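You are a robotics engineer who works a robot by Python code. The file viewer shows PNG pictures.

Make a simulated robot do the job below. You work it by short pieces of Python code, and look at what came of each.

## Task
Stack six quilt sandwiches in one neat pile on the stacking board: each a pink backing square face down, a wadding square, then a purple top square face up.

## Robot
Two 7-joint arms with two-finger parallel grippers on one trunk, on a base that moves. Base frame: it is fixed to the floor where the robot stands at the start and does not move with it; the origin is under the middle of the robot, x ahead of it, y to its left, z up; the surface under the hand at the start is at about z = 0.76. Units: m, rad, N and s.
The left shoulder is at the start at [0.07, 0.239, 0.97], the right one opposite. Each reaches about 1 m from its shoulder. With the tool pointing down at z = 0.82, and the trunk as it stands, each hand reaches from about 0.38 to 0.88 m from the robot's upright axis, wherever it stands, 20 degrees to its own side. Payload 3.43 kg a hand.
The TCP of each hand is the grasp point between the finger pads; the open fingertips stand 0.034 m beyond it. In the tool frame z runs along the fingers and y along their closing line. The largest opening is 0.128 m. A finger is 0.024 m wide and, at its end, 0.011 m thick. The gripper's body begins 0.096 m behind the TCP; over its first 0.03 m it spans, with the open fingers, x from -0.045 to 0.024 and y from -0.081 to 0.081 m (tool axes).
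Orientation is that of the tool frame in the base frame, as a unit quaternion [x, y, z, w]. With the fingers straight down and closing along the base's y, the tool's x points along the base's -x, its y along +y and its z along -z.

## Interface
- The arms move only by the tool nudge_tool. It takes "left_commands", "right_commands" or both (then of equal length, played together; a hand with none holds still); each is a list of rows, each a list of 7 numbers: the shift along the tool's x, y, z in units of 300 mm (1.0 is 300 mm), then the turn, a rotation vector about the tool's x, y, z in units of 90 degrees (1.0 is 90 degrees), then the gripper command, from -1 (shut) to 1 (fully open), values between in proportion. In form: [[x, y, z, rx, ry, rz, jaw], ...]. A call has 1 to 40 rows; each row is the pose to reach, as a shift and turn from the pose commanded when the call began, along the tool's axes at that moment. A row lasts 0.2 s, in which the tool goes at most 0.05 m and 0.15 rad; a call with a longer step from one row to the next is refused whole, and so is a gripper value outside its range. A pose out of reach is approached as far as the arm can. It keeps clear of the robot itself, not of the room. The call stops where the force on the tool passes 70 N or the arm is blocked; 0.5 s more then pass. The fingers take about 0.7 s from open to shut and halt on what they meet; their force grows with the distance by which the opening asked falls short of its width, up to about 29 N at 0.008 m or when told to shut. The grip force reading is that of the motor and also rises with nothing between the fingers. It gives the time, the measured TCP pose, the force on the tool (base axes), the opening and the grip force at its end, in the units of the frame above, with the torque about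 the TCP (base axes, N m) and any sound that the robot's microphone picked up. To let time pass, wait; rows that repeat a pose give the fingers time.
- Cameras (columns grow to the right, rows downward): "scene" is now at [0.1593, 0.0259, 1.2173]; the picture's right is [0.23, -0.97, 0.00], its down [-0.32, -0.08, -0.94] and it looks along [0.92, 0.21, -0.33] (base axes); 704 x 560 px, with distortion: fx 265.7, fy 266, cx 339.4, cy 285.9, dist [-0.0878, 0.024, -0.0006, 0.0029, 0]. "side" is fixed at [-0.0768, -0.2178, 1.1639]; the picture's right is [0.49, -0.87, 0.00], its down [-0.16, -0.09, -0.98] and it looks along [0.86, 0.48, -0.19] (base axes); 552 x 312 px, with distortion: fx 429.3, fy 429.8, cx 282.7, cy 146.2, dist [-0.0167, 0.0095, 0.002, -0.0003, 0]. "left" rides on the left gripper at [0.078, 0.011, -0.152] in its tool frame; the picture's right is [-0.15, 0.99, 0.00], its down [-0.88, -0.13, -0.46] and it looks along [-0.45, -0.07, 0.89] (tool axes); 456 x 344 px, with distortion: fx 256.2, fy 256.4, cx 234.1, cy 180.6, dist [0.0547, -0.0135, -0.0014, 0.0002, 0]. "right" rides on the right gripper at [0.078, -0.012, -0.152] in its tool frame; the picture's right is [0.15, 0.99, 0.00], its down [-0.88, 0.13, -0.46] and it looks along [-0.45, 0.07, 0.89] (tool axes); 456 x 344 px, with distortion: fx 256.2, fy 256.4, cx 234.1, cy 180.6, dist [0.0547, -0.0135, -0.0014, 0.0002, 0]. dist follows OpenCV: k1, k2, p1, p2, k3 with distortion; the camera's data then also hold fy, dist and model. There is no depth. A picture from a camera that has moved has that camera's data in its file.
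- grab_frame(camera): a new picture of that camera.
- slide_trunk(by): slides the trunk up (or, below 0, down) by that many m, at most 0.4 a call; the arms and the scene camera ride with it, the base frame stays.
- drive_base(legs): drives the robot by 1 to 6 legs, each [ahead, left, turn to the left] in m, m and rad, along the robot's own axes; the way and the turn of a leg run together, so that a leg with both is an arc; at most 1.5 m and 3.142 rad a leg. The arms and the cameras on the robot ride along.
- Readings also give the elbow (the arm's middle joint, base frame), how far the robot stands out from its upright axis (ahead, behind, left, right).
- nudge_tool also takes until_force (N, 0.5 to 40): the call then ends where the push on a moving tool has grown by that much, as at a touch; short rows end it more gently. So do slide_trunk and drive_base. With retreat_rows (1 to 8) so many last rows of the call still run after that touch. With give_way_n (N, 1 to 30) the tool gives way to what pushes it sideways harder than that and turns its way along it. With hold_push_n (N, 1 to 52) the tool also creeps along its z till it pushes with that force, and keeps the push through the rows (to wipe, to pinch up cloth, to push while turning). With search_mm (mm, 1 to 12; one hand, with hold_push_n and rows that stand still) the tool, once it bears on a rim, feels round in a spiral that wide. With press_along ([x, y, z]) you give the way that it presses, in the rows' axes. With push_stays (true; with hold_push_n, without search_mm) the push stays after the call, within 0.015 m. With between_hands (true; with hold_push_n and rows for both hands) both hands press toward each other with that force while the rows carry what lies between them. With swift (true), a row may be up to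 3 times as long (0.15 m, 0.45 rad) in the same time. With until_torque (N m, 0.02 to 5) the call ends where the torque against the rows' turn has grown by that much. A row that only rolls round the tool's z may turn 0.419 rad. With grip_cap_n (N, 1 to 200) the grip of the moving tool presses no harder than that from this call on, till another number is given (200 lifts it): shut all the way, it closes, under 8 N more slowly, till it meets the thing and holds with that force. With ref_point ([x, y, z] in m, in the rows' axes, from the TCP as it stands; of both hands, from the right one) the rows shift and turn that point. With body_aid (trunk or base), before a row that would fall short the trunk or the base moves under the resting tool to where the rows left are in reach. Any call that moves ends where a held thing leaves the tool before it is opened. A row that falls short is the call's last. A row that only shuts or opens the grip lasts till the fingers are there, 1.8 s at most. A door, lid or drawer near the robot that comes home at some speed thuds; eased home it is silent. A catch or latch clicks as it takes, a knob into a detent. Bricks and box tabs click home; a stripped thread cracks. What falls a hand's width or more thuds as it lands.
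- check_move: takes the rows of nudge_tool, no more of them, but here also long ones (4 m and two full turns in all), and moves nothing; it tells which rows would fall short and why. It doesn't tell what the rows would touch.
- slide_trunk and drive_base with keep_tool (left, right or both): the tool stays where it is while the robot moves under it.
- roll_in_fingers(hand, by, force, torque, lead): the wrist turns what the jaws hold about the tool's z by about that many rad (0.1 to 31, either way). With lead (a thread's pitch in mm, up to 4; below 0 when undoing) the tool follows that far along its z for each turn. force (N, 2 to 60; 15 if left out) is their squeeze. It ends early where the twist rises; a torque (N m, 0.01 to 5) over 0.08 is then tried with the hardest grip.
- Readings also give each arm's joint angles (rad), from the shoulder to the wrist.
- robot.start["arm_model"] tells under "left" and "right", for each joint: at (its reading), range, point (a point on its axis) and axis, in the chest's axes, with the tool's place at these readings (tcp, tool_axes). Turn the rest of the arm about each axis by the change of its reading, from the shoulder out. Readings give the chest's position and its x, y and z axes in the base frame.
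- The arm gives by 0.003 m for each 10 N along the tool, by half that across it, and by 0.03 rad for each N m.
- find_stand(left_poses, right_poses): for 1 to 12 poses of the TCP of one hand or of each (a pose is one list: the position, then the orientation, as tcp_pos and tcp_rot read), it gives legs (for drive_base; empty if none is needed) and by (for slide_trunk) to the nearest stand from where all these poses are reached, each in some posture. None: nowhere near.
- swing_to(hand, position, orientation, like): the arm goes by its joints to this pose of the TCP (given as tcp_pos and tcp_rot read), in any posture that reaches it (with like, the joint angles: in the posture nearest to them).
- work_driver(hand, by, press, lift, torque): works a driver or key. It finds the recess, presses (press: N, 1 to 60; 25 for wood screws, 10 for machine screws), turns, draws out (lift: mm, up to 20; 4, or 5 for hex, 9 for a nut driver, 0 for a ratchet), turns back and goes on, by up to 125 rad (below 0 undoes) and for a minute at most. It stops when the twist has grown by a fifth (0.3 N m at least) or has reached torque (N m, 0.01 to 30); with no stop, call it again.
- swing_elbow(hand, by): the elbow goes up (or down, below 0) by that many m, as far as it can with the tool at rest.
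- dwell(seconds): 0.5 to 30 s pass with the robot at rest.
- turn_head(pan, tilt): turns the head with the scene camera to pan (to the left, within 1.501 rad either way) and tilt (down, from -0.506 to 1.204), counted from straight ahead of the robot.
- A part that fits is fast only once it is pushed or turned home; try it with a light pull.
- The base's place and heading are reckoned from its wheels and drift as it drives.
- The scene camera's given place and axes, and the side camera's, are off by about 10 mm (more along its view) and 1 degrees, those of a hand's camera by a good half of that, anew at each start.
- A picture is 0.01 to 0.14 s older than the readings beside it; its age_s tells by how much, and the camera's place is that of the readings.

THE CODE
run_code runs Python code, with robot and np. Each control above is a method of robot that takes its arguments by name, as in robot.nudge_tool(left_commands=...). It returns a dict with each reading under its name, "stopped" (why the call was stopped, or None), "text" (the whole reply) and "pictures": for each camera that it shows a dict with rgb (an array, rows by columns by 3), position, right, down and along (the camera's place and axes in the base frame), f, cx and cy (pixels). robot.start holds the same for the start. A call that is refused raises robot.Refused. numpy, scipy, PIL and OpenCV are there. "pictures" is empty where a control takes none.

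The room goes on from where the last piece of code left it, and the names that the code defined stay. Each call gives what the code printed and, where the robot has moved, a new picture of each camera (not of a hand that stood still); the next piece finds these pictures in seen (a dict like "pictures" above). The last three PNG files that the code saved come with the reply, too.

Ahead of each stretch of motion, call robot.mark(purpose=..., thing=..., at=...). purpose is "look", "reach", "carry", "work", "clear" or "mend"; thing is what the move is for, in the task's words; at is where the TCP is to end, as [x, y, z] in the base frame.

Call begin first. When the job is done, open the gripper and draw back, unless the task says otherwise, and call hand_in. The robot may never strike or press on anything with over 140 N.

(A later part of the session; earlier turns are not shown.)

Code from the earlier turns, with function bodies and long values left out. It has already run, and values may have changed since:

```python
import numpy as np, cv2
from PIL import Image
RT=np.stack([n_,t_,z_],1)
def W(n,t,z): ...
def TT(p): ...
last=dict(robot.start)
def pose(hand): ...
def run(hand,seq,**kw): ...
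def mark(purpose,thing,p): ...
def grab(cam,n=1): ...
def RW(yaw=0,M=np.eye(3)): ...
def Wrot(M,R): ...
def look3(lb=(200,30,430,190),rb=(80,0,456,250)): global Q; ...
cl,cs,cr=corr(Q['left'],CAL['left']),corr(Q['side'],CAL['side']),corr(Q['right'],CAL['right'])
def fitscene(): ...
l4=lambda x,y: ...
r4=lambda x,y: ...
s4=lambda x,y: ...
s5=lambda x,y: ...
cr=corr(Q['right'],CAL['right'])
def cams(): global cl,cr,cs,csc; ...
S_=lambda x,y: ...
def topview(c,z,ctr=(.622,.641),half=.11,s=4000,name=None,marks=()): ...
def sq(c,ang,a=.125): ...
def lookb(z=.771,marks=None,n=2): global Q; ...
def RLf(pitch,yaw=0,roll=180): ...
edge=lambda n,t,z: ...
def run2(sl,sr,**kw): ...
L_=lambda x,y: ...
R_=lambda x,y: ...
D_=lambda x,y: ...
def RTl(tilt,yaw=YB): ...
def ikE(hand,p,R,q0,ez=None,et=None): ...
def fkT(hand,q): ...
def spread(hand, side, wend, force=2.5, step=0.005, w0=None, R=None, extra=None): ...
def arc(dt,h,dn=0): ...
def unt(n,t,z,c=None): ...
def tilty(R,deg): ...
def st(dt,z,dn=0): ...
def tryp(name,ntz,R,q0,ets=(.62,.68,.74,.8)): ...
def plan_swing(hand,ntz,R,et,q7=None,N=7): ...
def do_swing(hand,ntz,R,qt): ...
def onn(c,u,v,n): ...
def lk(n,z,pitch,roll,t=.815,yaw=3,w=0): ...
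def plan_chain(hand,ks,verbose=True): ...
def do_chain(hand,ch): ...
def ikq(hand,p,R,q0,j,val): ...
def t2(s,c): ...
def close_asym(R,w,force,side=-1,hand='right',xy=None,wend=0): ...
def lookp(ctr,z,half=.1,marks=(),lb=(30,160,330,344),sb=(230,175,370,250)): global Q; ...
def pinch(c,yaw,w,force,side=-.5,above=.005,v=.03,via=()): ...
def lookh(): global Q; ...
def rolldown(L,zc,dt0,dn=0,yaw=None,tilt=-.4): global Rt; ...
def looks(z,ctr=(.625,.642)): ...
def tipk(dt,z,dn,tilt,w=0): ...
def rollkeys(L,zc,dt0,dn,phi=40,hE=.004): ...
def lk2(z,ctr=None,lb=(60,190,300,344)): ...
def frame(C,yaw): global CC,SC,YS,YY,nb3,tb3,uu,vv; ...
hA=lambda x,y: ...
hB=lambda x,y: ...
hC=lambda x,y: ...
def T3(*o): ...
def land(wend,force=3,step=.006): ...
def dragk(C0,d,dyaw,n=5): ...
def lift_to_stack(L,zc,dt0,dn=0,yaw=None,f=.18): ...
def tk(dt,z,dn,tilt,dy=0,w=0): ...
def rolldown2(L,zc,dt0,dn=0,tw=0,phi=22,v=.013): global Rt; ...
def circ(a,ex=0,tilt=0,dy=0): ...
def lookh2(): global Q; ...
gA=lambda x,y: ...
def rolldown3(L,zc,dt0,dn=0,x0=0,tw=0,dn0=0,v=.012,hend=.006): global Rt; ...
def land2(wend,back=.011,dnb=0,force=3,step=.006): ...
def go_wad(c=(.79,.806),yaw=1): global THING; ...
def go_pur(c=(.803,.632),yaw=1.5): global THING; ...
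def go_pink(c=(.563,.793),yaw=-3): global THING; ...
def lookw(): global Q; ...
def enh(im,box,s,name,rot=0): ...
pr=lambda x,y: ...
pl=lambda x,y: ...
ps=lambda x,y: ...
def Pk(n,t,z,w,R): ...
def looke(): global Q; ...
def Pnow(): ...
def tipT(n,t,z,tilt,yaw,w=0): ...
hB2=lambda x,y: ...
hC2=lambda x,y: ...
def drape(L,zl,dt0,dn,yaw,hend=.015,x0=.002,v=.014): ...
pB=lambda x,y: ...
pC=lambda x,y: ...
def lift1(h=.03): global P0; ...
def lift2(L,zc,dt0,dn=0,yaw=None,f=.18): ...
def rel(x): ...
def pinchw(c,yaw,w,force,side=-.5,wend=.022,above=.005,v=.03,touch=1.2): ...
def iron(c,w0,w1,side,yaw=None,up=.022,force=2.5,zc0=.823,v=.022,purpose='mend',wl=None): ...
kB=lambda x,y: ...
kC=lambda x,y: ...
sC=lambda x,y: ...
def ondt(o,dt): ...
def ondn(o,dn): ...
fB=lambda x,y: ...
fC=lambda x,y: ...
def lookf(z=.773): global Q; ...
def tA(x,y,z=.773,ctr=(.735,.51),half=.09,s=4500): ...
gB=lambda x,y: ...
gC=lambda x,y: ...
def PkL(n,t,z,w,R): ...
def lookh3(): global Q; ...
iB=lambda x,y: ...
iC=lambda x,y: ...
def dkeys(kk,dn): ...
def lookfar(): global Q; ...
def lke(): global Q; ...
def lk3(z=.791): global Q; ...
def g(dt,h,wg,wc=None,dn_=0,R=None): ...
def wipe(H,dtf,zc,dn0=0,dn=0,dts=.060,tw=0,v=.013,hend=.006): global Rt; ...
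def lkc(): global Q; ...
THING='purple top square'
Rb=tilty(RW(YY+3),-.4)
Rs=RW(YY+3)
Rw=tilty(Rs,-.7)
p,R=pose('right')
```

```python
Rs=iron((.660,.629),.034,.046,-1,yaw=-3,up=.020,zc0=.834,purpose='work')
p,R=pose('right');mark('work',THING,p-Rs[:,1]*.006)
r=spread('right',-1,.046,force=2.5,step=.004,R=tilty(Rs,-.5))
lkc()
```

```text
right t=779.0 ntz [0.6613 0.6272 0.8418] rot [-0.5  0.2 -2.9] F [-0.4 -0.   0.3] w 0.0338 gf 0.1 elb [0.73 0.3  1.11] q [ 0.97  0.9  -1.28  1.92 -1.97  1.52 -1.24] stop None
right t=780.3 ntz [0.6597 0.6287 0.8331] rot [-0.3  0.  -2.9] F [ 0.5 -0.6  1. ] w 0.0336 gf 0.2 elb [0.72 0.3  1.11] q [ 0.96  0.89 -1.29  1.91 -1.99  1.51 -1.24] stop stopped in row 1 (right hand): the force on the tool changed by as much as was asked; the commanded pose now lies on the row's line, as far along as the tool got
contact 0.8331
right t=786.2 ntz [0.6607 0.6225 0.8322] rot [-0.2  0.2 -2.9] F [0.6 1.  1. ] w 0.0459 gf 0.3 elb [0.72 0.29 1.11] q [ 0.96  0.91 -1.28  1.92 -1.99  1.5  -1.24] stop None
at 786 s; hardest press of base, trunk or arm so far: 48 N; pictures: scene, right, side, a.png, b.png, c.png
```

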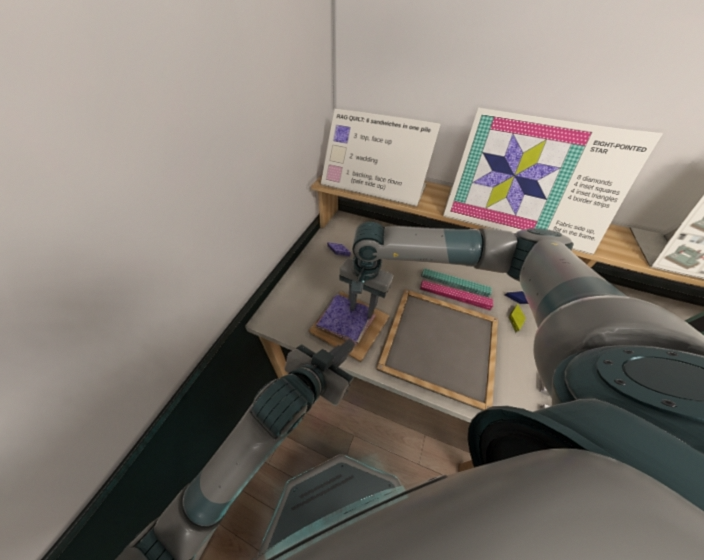

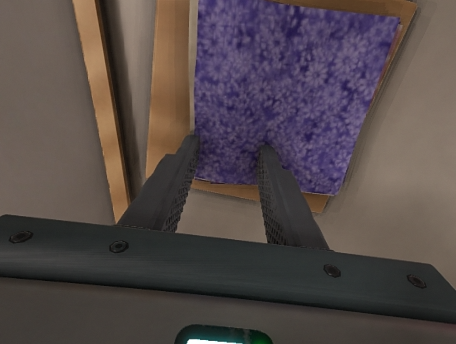

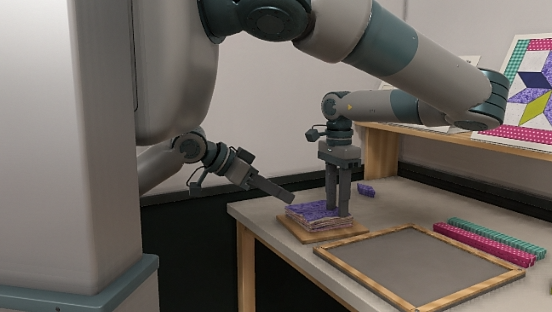

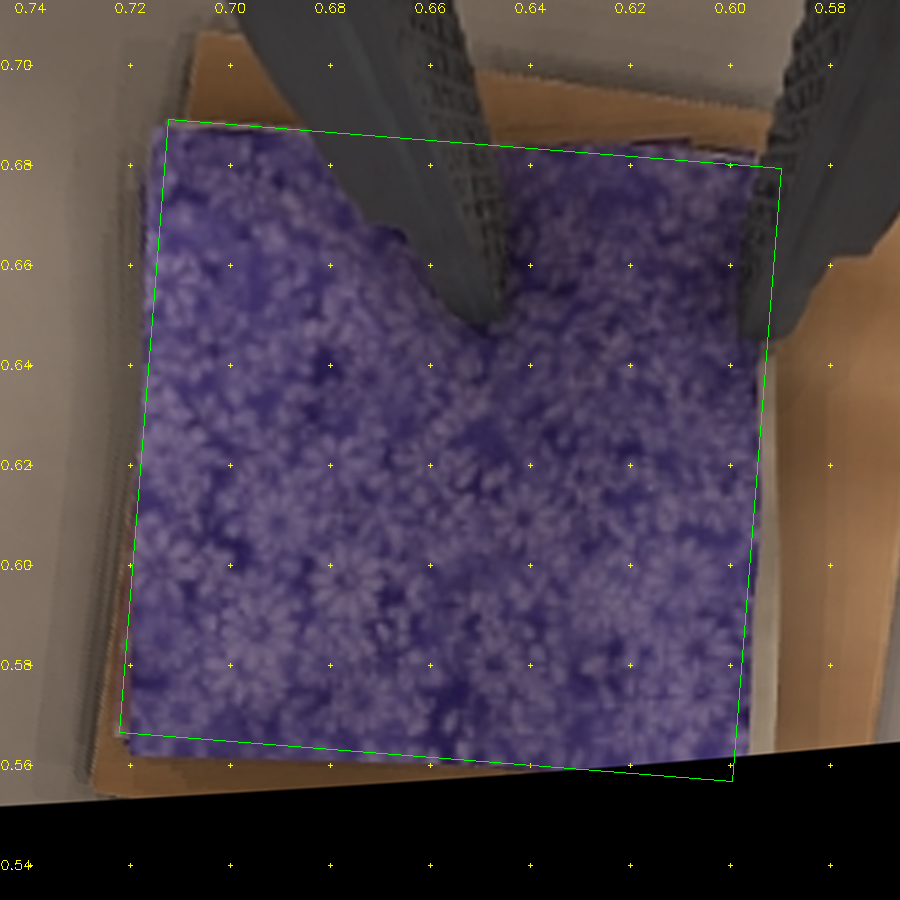

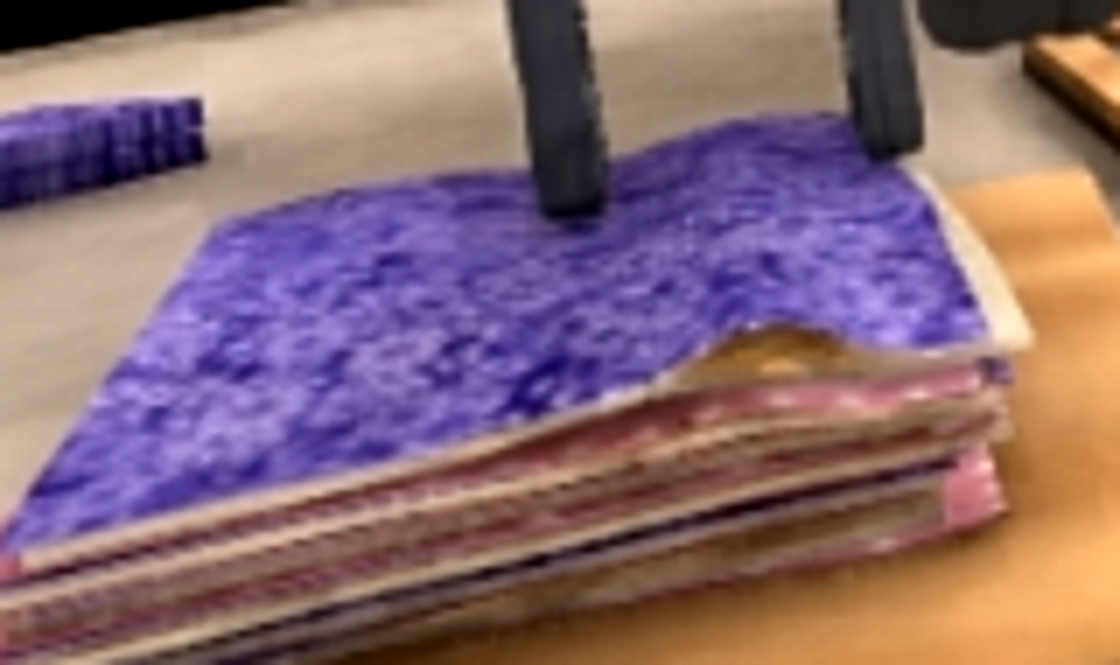

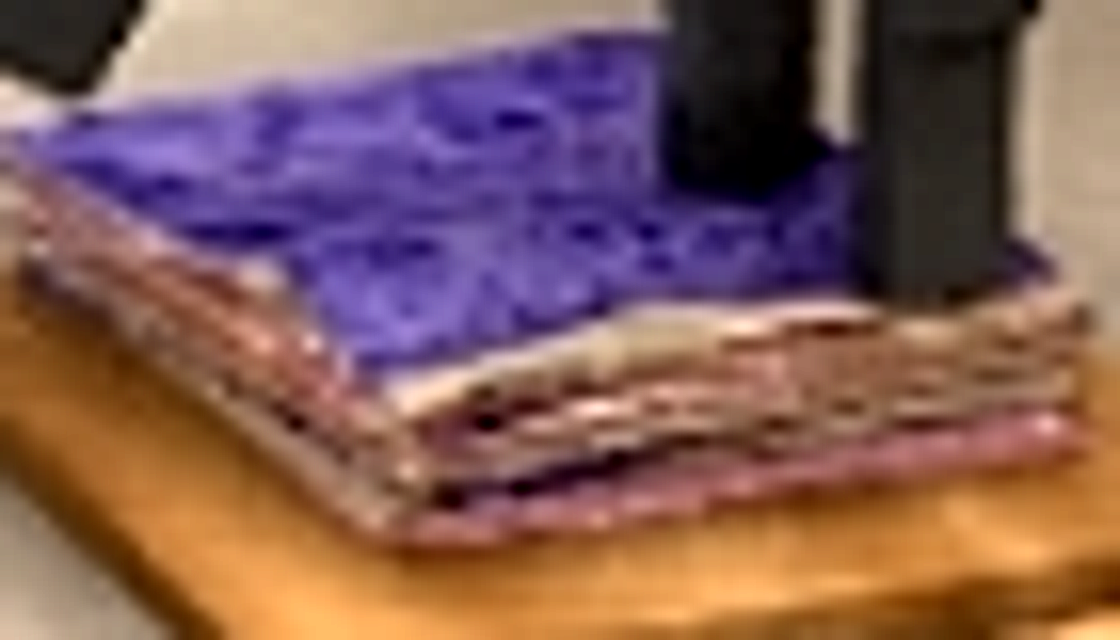

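```python
Rs=iron((.587,.632),.035,.044,-1,yaw=-3,up=.018,zc0=.834,purpose='work',v=.03)
p,R=pose('right');mark('work',THING,p-Rs[:,1]*.0045)
r=spread('right',-1,.044,force=2.5,step=.0045,R=tilty(Rs,-.5))
lkc()
```

```text
right t=787.7 ntz [0.5844 0.6327 0.8416] rot [ 0.1 -0.3 -2.9] F [ 0.5  0.3 -0.2] w 0.0362 gf 0.1 elb [0.71 0.32 1.09] q [ 0.94  0.83 -1.31  2.07 -2.04  1.59 -1.02] stop None
right t=789.0 ntz [0.5862 0.6318 0.8336] rot [ 0.   0.  -3.3] F [-0.   0.2  2.6] w 0.0334 gf 0.8 elb [0.71 0.32 1.09] q [ 0.93  0.83 -1.31  2.06 -2.05  1.57 -1.03] stop stopped in row 1 (right hand): the force on the tool changed by as much as was asked; the commanded pose now lies on the row's line, as far along as the tool got
contact 0.8336
right t=790.3 ntz [0.5862 0.627  0.8338] rot [-0.4 -0.1 -2.9] F [0.  0.  2.6] w 0.0444 gf 0.1 elb [0.71 0.31 1.09] q [ 0.93  0.83 -1.31  2.07 -2.05  1.57 -1.04] stop None
at 790 s; hardest press of base, trunk or arm so far: 48 N; pictures: scene, right, side, a.png, b.png, c.png
```

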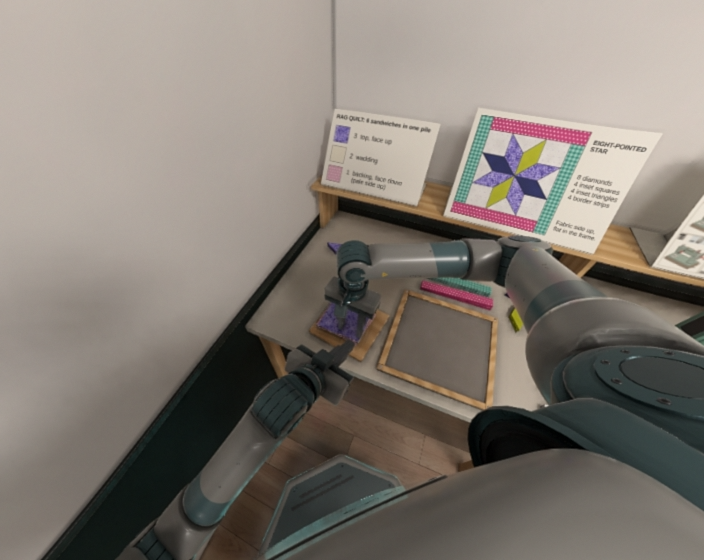

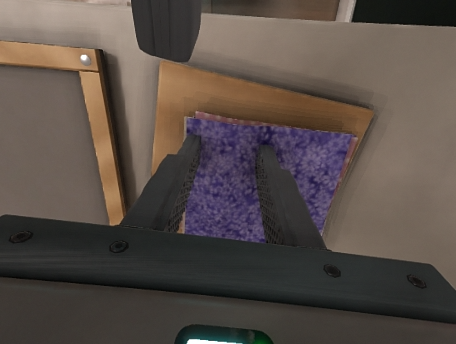

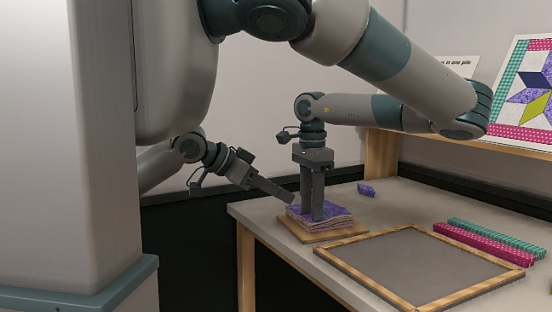

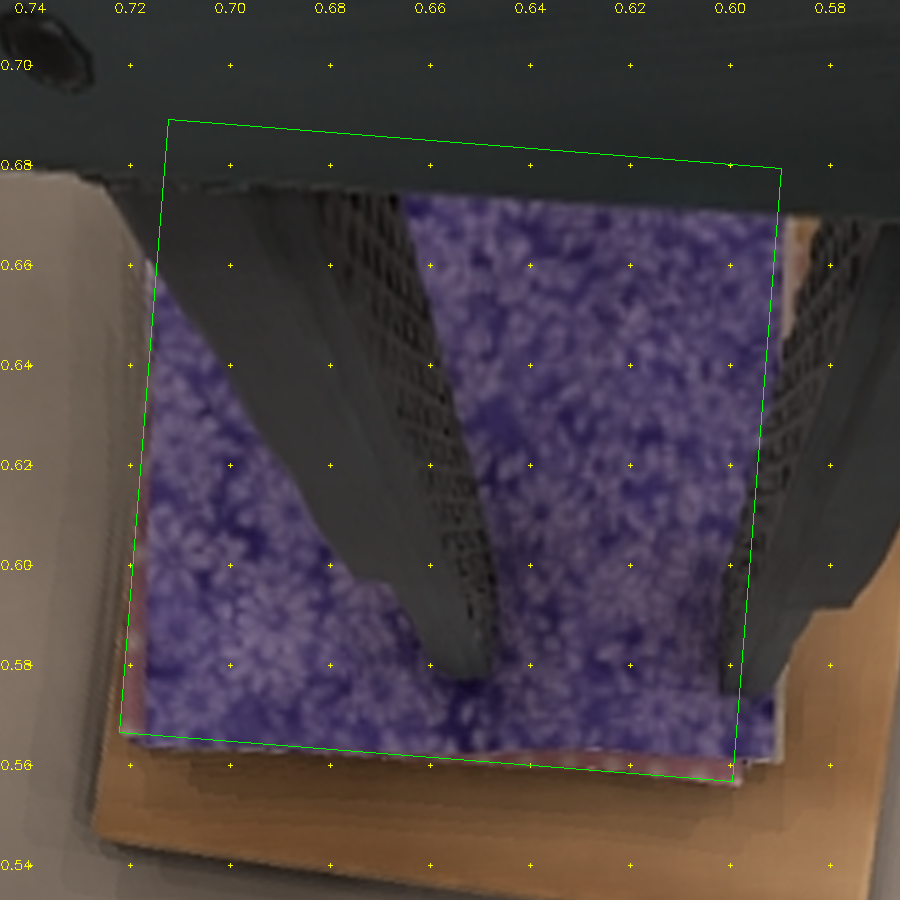

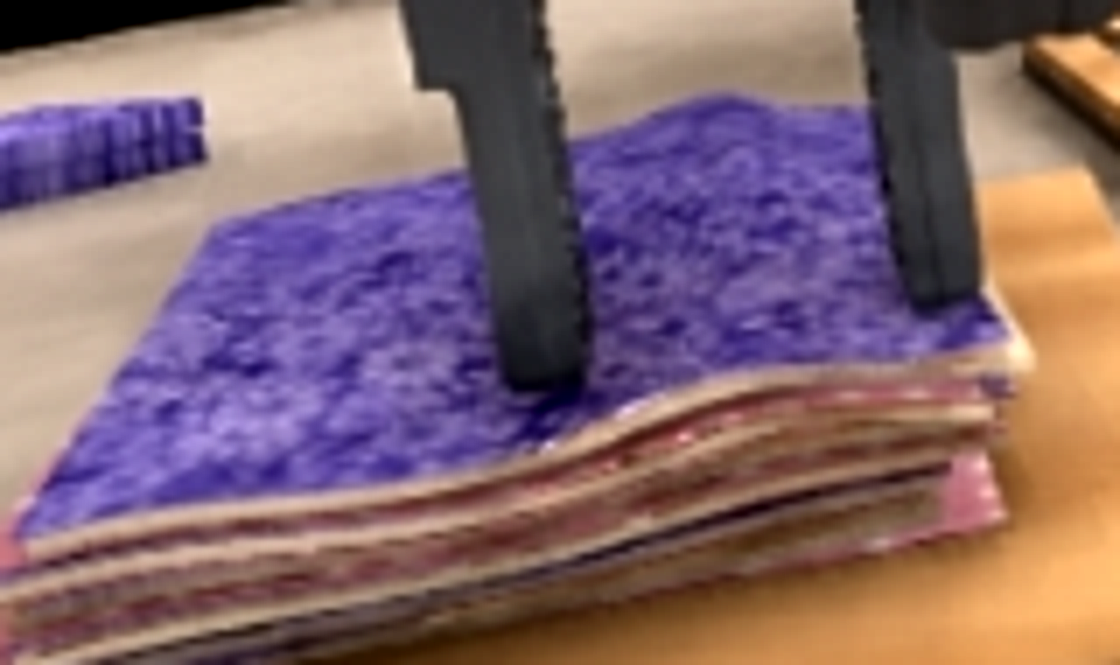

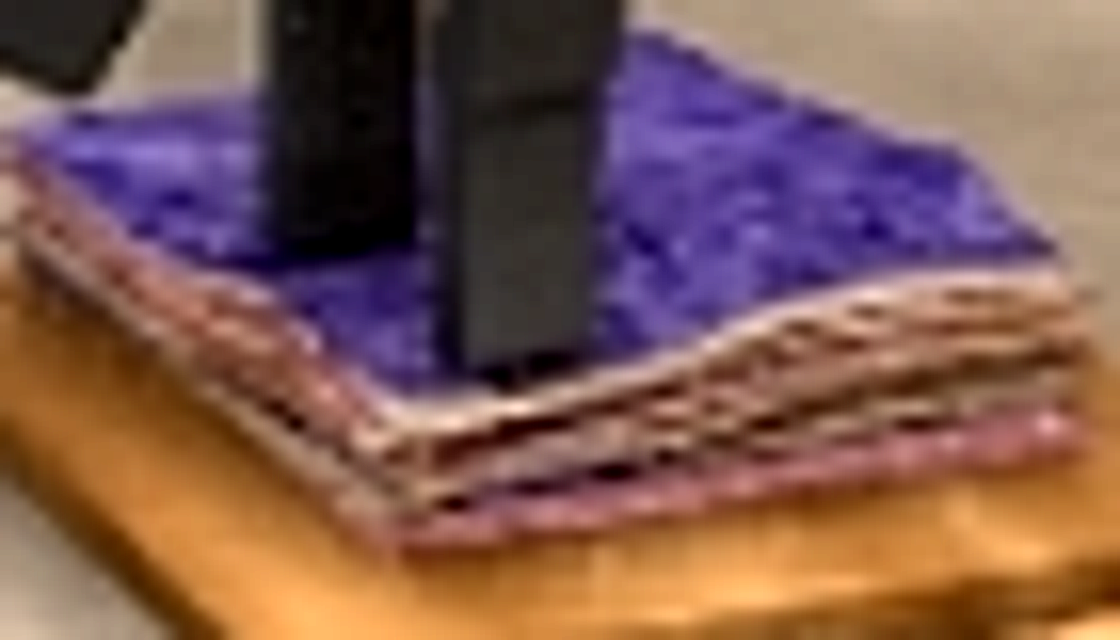

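```python
Q={k:grab(k,10) for k in ['right','left','side','scene']};cams()
print(TT(Q['left']['position']),TT(Q['scene']['position']),TT(Q['right']['position']))
enh(Q['left']['rgb'],(50,150,290,310),5,'a.png',180)
enh(Q['scene']['rgb'],(300,280,400,370),10,'b.png')
topview(cr,.771,ctr=(.624,.645),half=.12,s=4000,name='c.png',marks=[[(0.550,0.747),(0.7245,0.720),(0.698,0.544),(0.5235,0.571)]])
```

```text
[0.3188 0.6355 0.8987] [0.2108 0.4857 1.4632] [0.509  0.6203 0.9868]
at 790 s; hardest press of base, trunk or arm so far: 48 N; pictures: a.png, b.png, c.png
```

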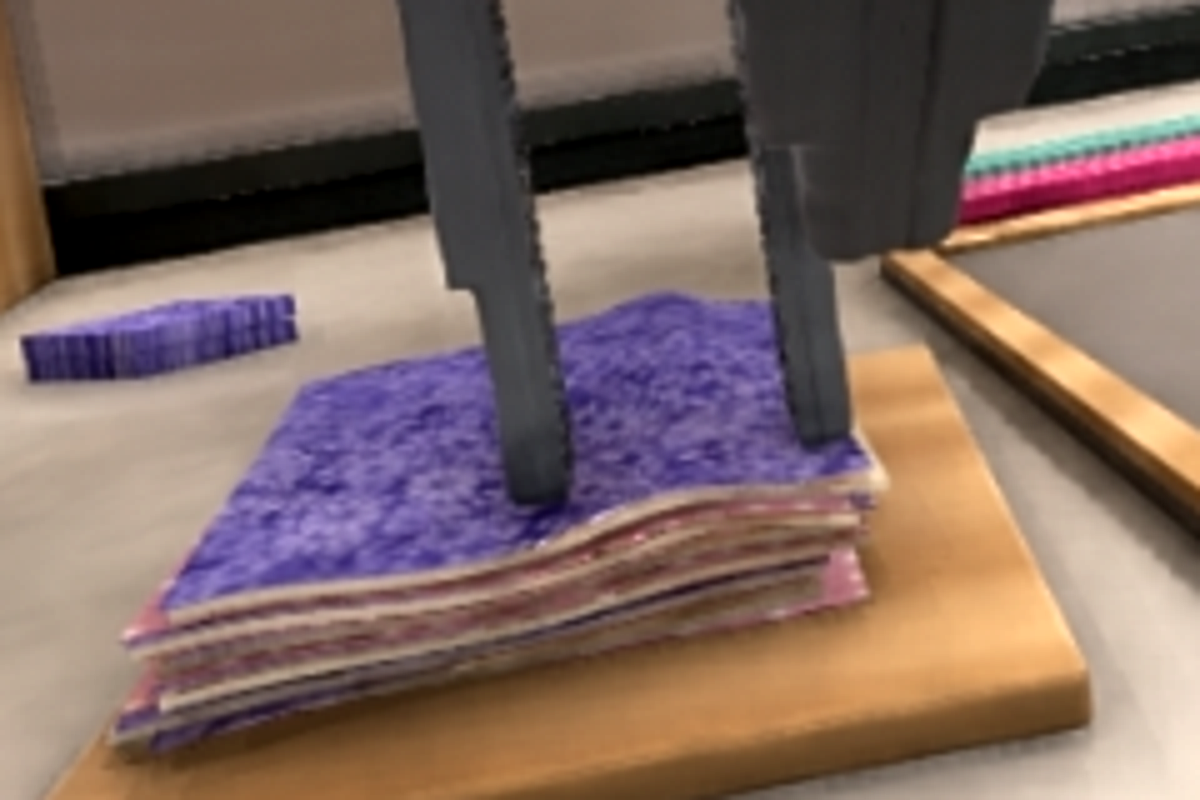

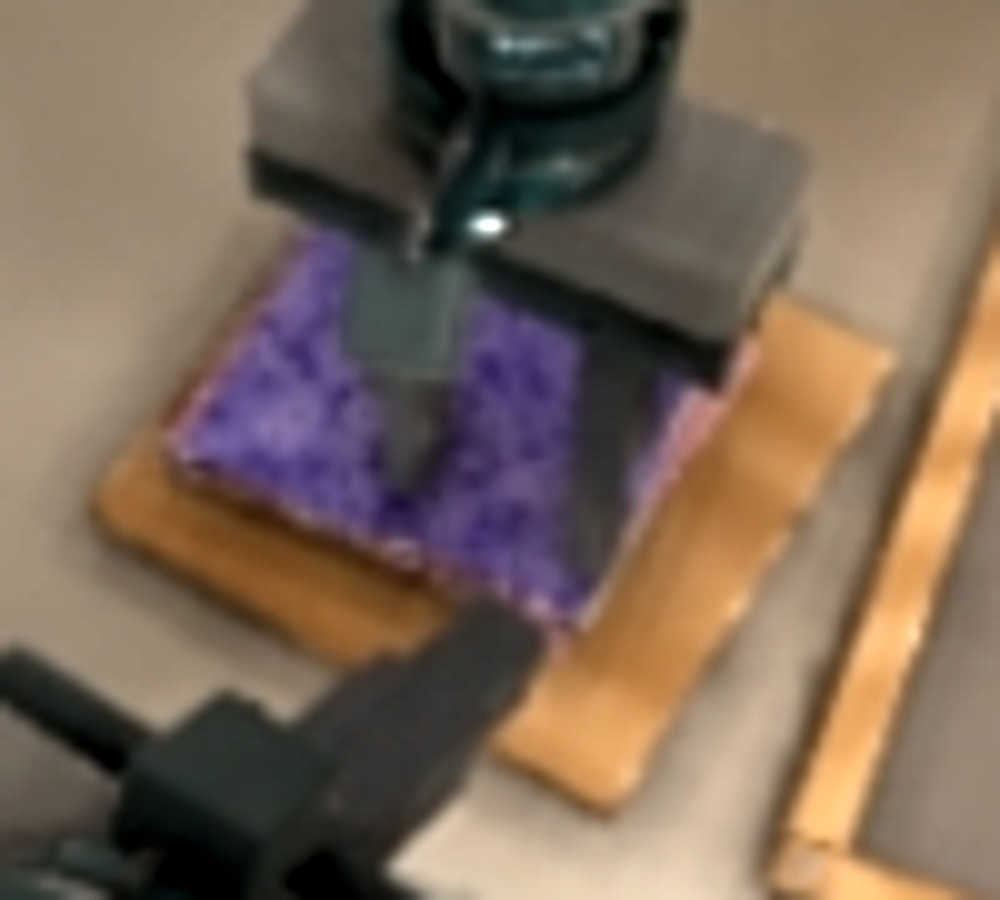

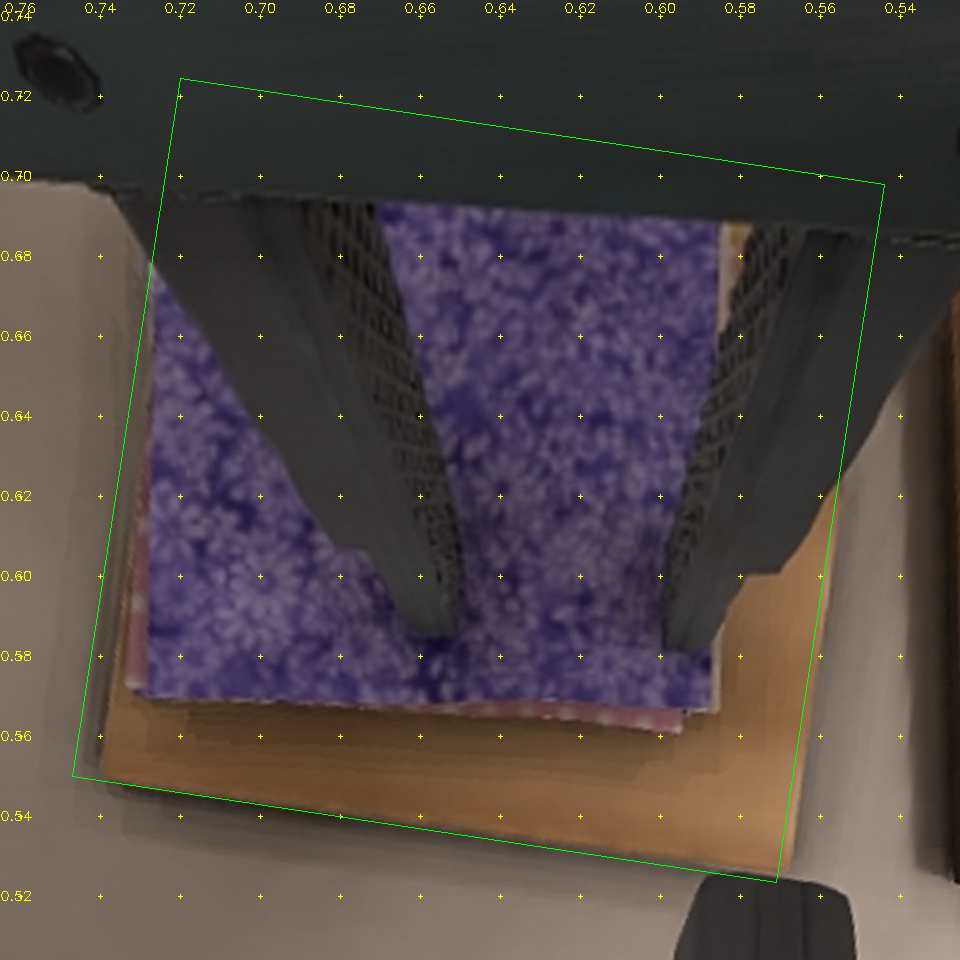

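```python
THING='pile of quilt sandwiches'
Rs=iron((.624,.656),.066,.066,0,yaw=-3,up=.018,zc0=.834,purpose='reach',v=.03)
p,R=pose('right');mark('work',THING,p+W(-.001,-.007,0))
kk=dragk((.624,.656),(-.001,-.014),-4,n=8)
r=run('right',[(p,R,last['right_width'])]+kk[:4],hold_push_n=2.6)
lkc()
```

```text
right t=791.9 ntz [0.6254 0.6551 0.8398] rot [-0.5 -0.  -3. ] F [-0.2  0.5 -0.6] w 0.0654 gf 0.0 elb [0.72 0.33 1.1 ] q [ 0.98  0.81 -1.29  1.93 -2.    1.56 -1.15] stop None
right t=793.1 ntz [0.624  0.6557 0.8341] rot [-0.1  0.1 -3. ] F [-0.8  0.7  0.5] w 0.0654 gf 0.0 elb [0.72 0.33 1.09] q [ 0.97  0.81 -1.29  1.92 -2.01  1.55 -1.15] stop stopped in row 1 (right hand): the force on the tool changed by as much as was asked; the commanded pose now lies on the row's line, as far along as the tool got
contact 0.8341
right t=799.4 ntz [0.6234 0.6491 0.8326] rot [ 0.1  0.  -5.1] F [0.9 0.9 2.9] w 0.0654 gf 0.0 elb [0.71 0.33 1.1 ] q [ 0.96  0.82 -1.29  1.95 -2.02  1.55 -1.11] stop None
at 800 s; hardest press of base, trunk or arm so far: 48 N; pictures: scene, right, side, a.png, b.png, c.png
```

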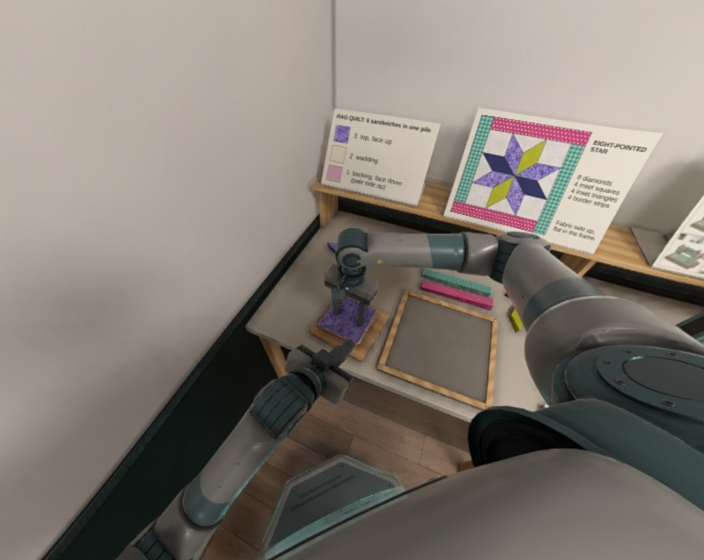

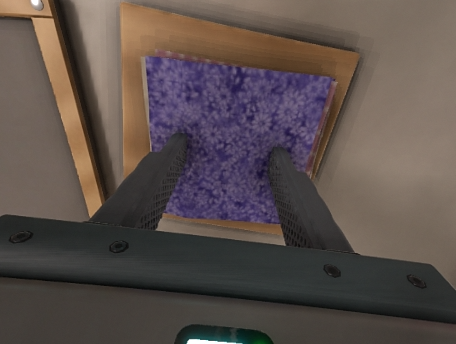

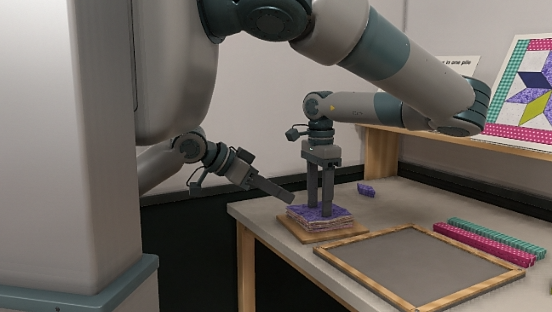

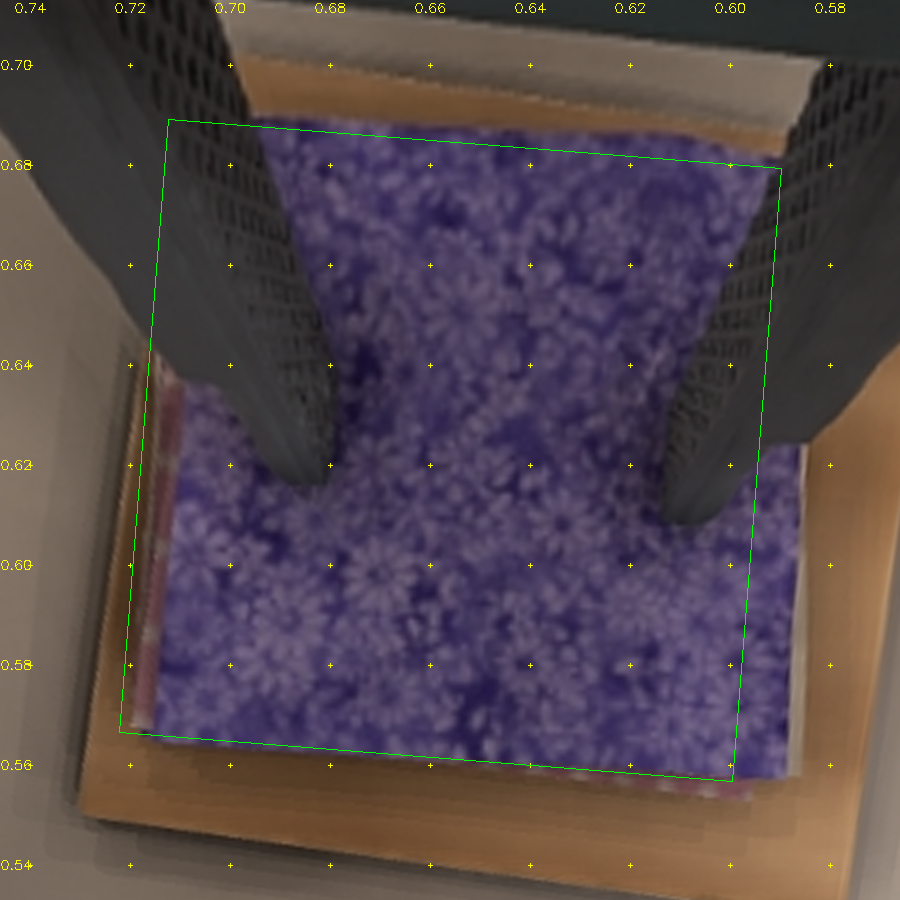

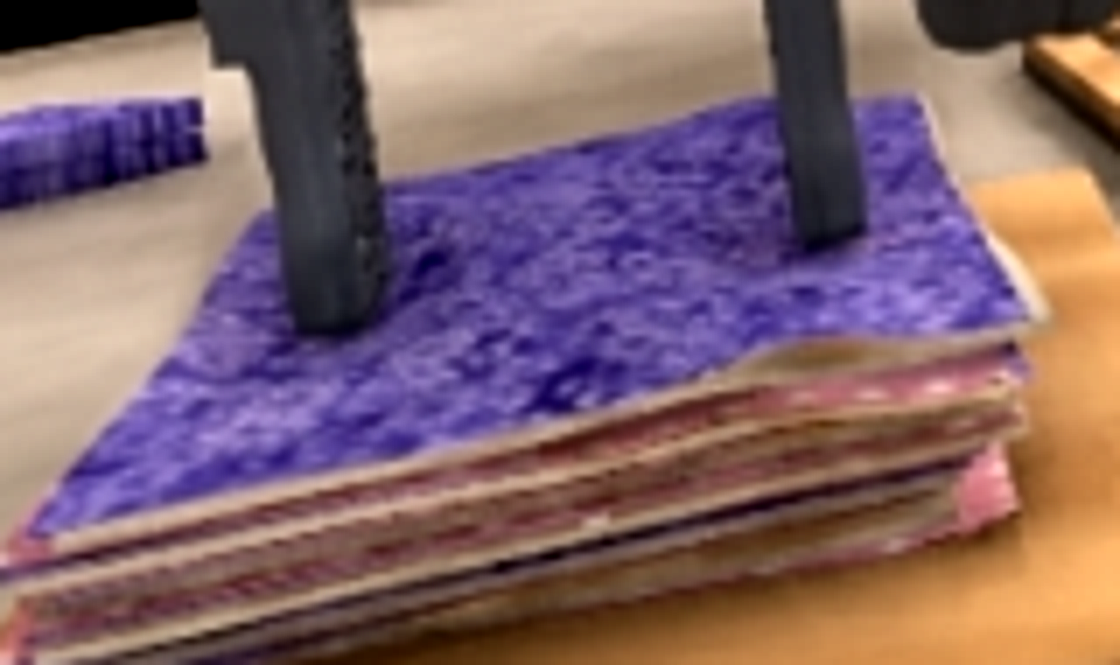

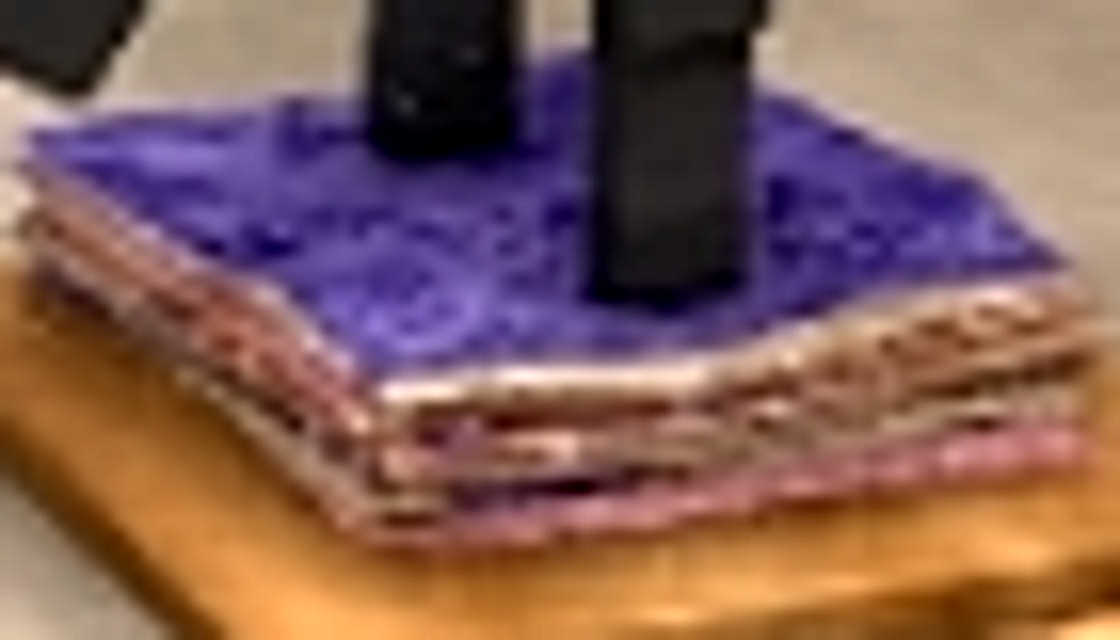

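```python
p,R=pose('right');mark('work',THING,p+W(-.001,-.007,0))
r=run('right',dragk((.6235,.649),(-.001,-.007),-2,n=4),hold_push_n=2.6)
frame((.623,.642),-6.5)
lkc()
```

```text
right t=801.0 ntz [0.6222 0.6419 0.8334] rot [ 0.3  0.1 -6.6] F [-0.3  1.   2.2] w 0.0654 gf 0.1 elb [0.72 0.32 1.09] q [ 0.94  0.84 -1.28  1.96 -2.02  1.54 -1.08] stop None
at 801 s; hardest press of base, trunk or arm so far: 48 N; pictures: scene, right, side, a.png, b.png, c.png
```

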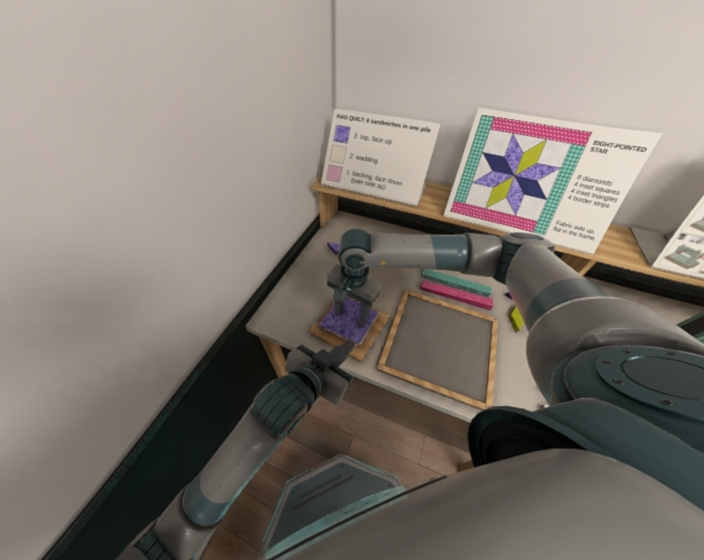

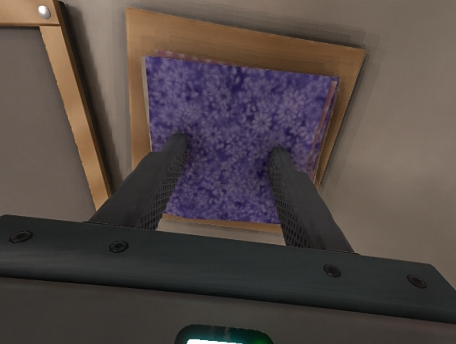

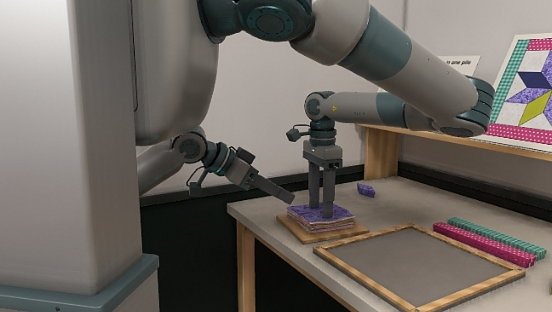

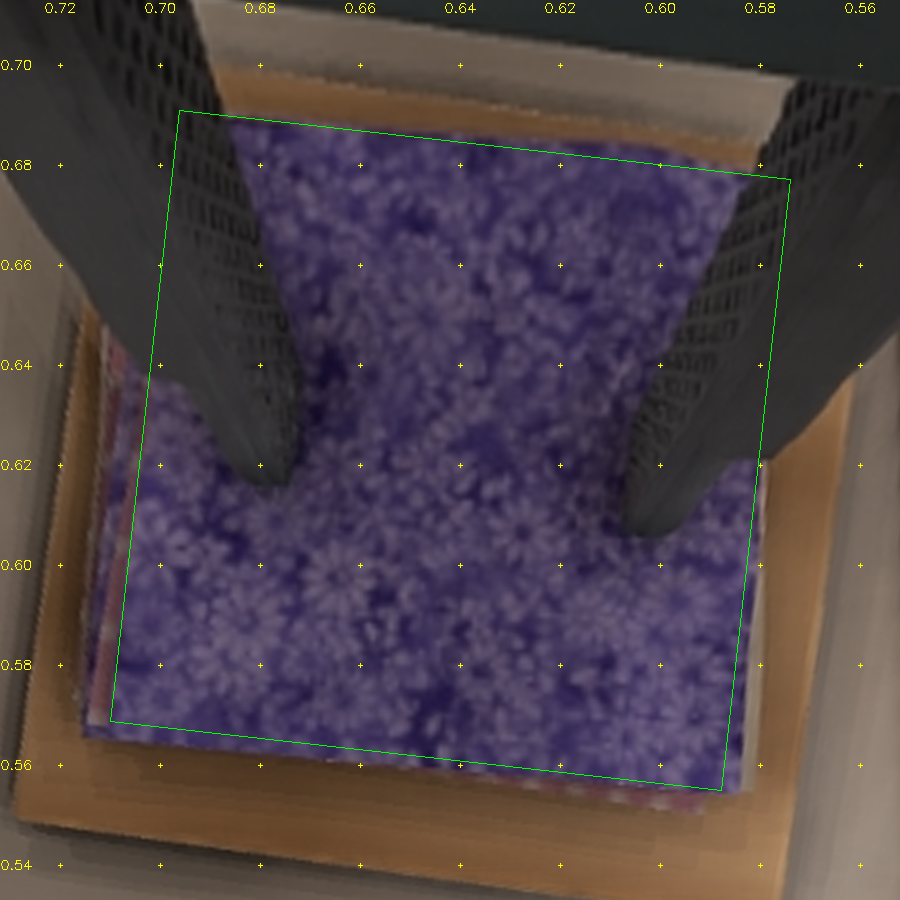

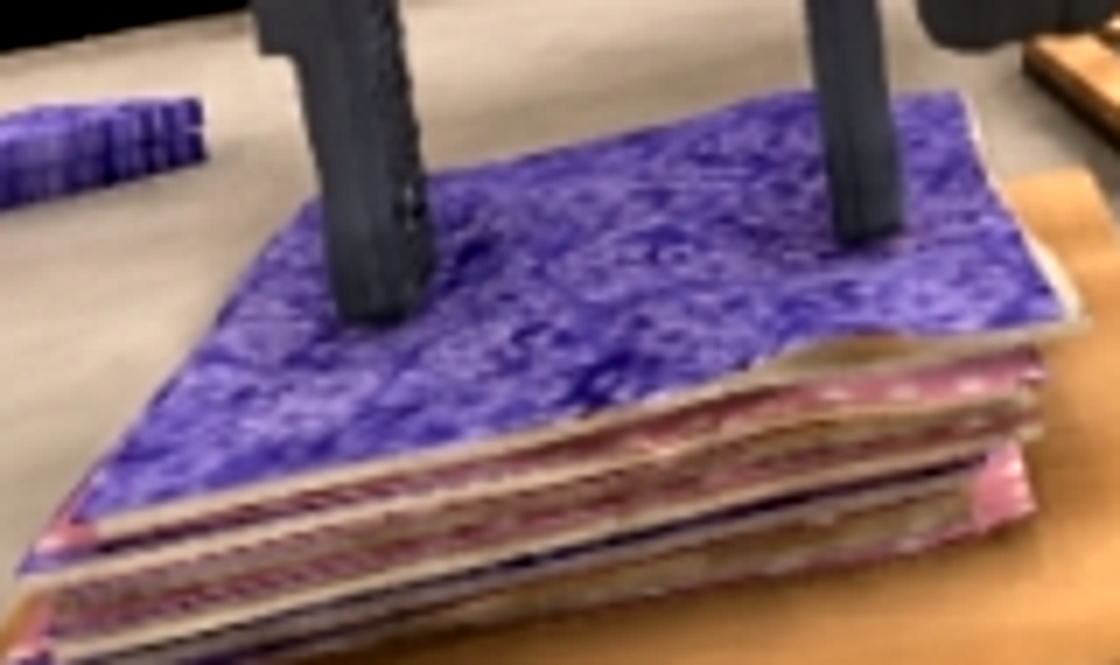

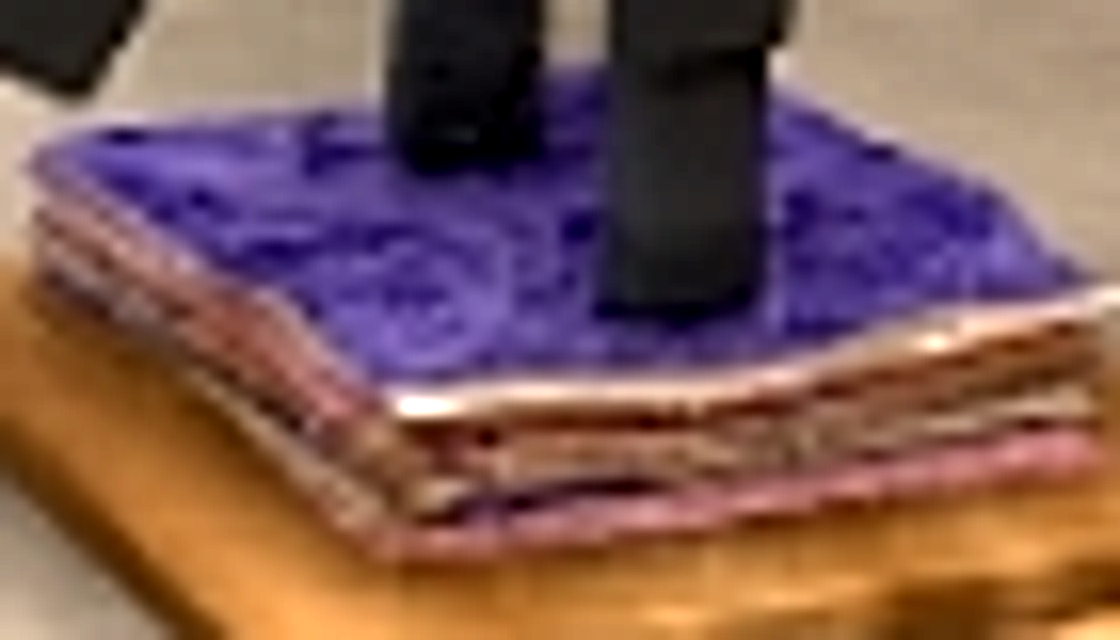

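```python
def faceview(c,org,ax,half=.085,z0=.762,z1=.812,s=8000,name=None):
    Nw=int(2*half*s);Nh=int((z1-z0)*s)
    a=half-np.arange(Nw)/s;zz=z1-np.arange(Nh)/s
    A,Z=np.meshgrid(a,zz)
    X=(np.array([org[0],org[1],0])[None]+A.reshape(-1,1)*ax[None]+Z.reshape(-1,1)*np.array([0,0,1.]))@RT.T
    Y=(X-c['position'])@np.stack([c['right'],c['down'],c['along']],1)
    x=Y[:,0]/Y[:,2];y=Y[:,1]/Y[:,2];k1,k2,p1,p2,_=c['dist'];r2=x*x+y*y;f=1+k1*r2+k2*r2*r2
    u=(x*f+2*p1*x*y+p2*(r2+2*x*x))*c['f']+c['cx'];v=(y*f+p1*(r2+2*y*y)+2*p2*x*y)*c['fy']+c['cy']
    im=cv2.remap(c['rgb'],u.reshape(Nh,Nw).astype(np.float32),v.reshape(Nh,Nw).astype(np.float32),cv2.INTER_CUBIC).astype(float)
    lo,hi=np.percentile(im,1),np.percentile(im,99.7);im=np.clip((im-lo)/(hi-lo)*255,0,255).astype(np.uint8)
    for q in np.arange(-80,81,10):
        xx=int((half-q/1000)*s);cv2.line(im,(xx,0),(xx,12),(255,255,0),1);cv2.putText(im,str(q),(xx-10,26),0,.45,(255,255,0),1)
        if abs(q) in (50,60,70):
            for yy in range(30,Nh,10): im[yy,xx]=(0,255,255)
    for q in np.arange(.77,z1,.01): cv2.putText(im,'%.2f'%q,(0,int((z1-q)*s)+4),0,.45,(255,255,0),1)
    if name: Image.fromarray(im).save(name)
    return im
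def faces():
    global Q
    Q={k:grab(k,14) for k in ['right','left','side']};cams()
    A=faceview(cl,CC-uu*.0615,vv);B=faceview(cs,CC-vv*.0615,-uu);C=faceview(cs,CC-uu*.0615,vv)
    Image.fromarray(np.vstack([A,B,C])).save('b.png')
faces()
topview(cr,.800,ctr=(CC[0],CC[1]),half=.1,s=5000,name='a.png',marks=[sq(CC,YY,.123)]);
```

```text
at 801 s; hardest press of base, trunk or arm so far: 48 N; pictures: b.png, a.png
```

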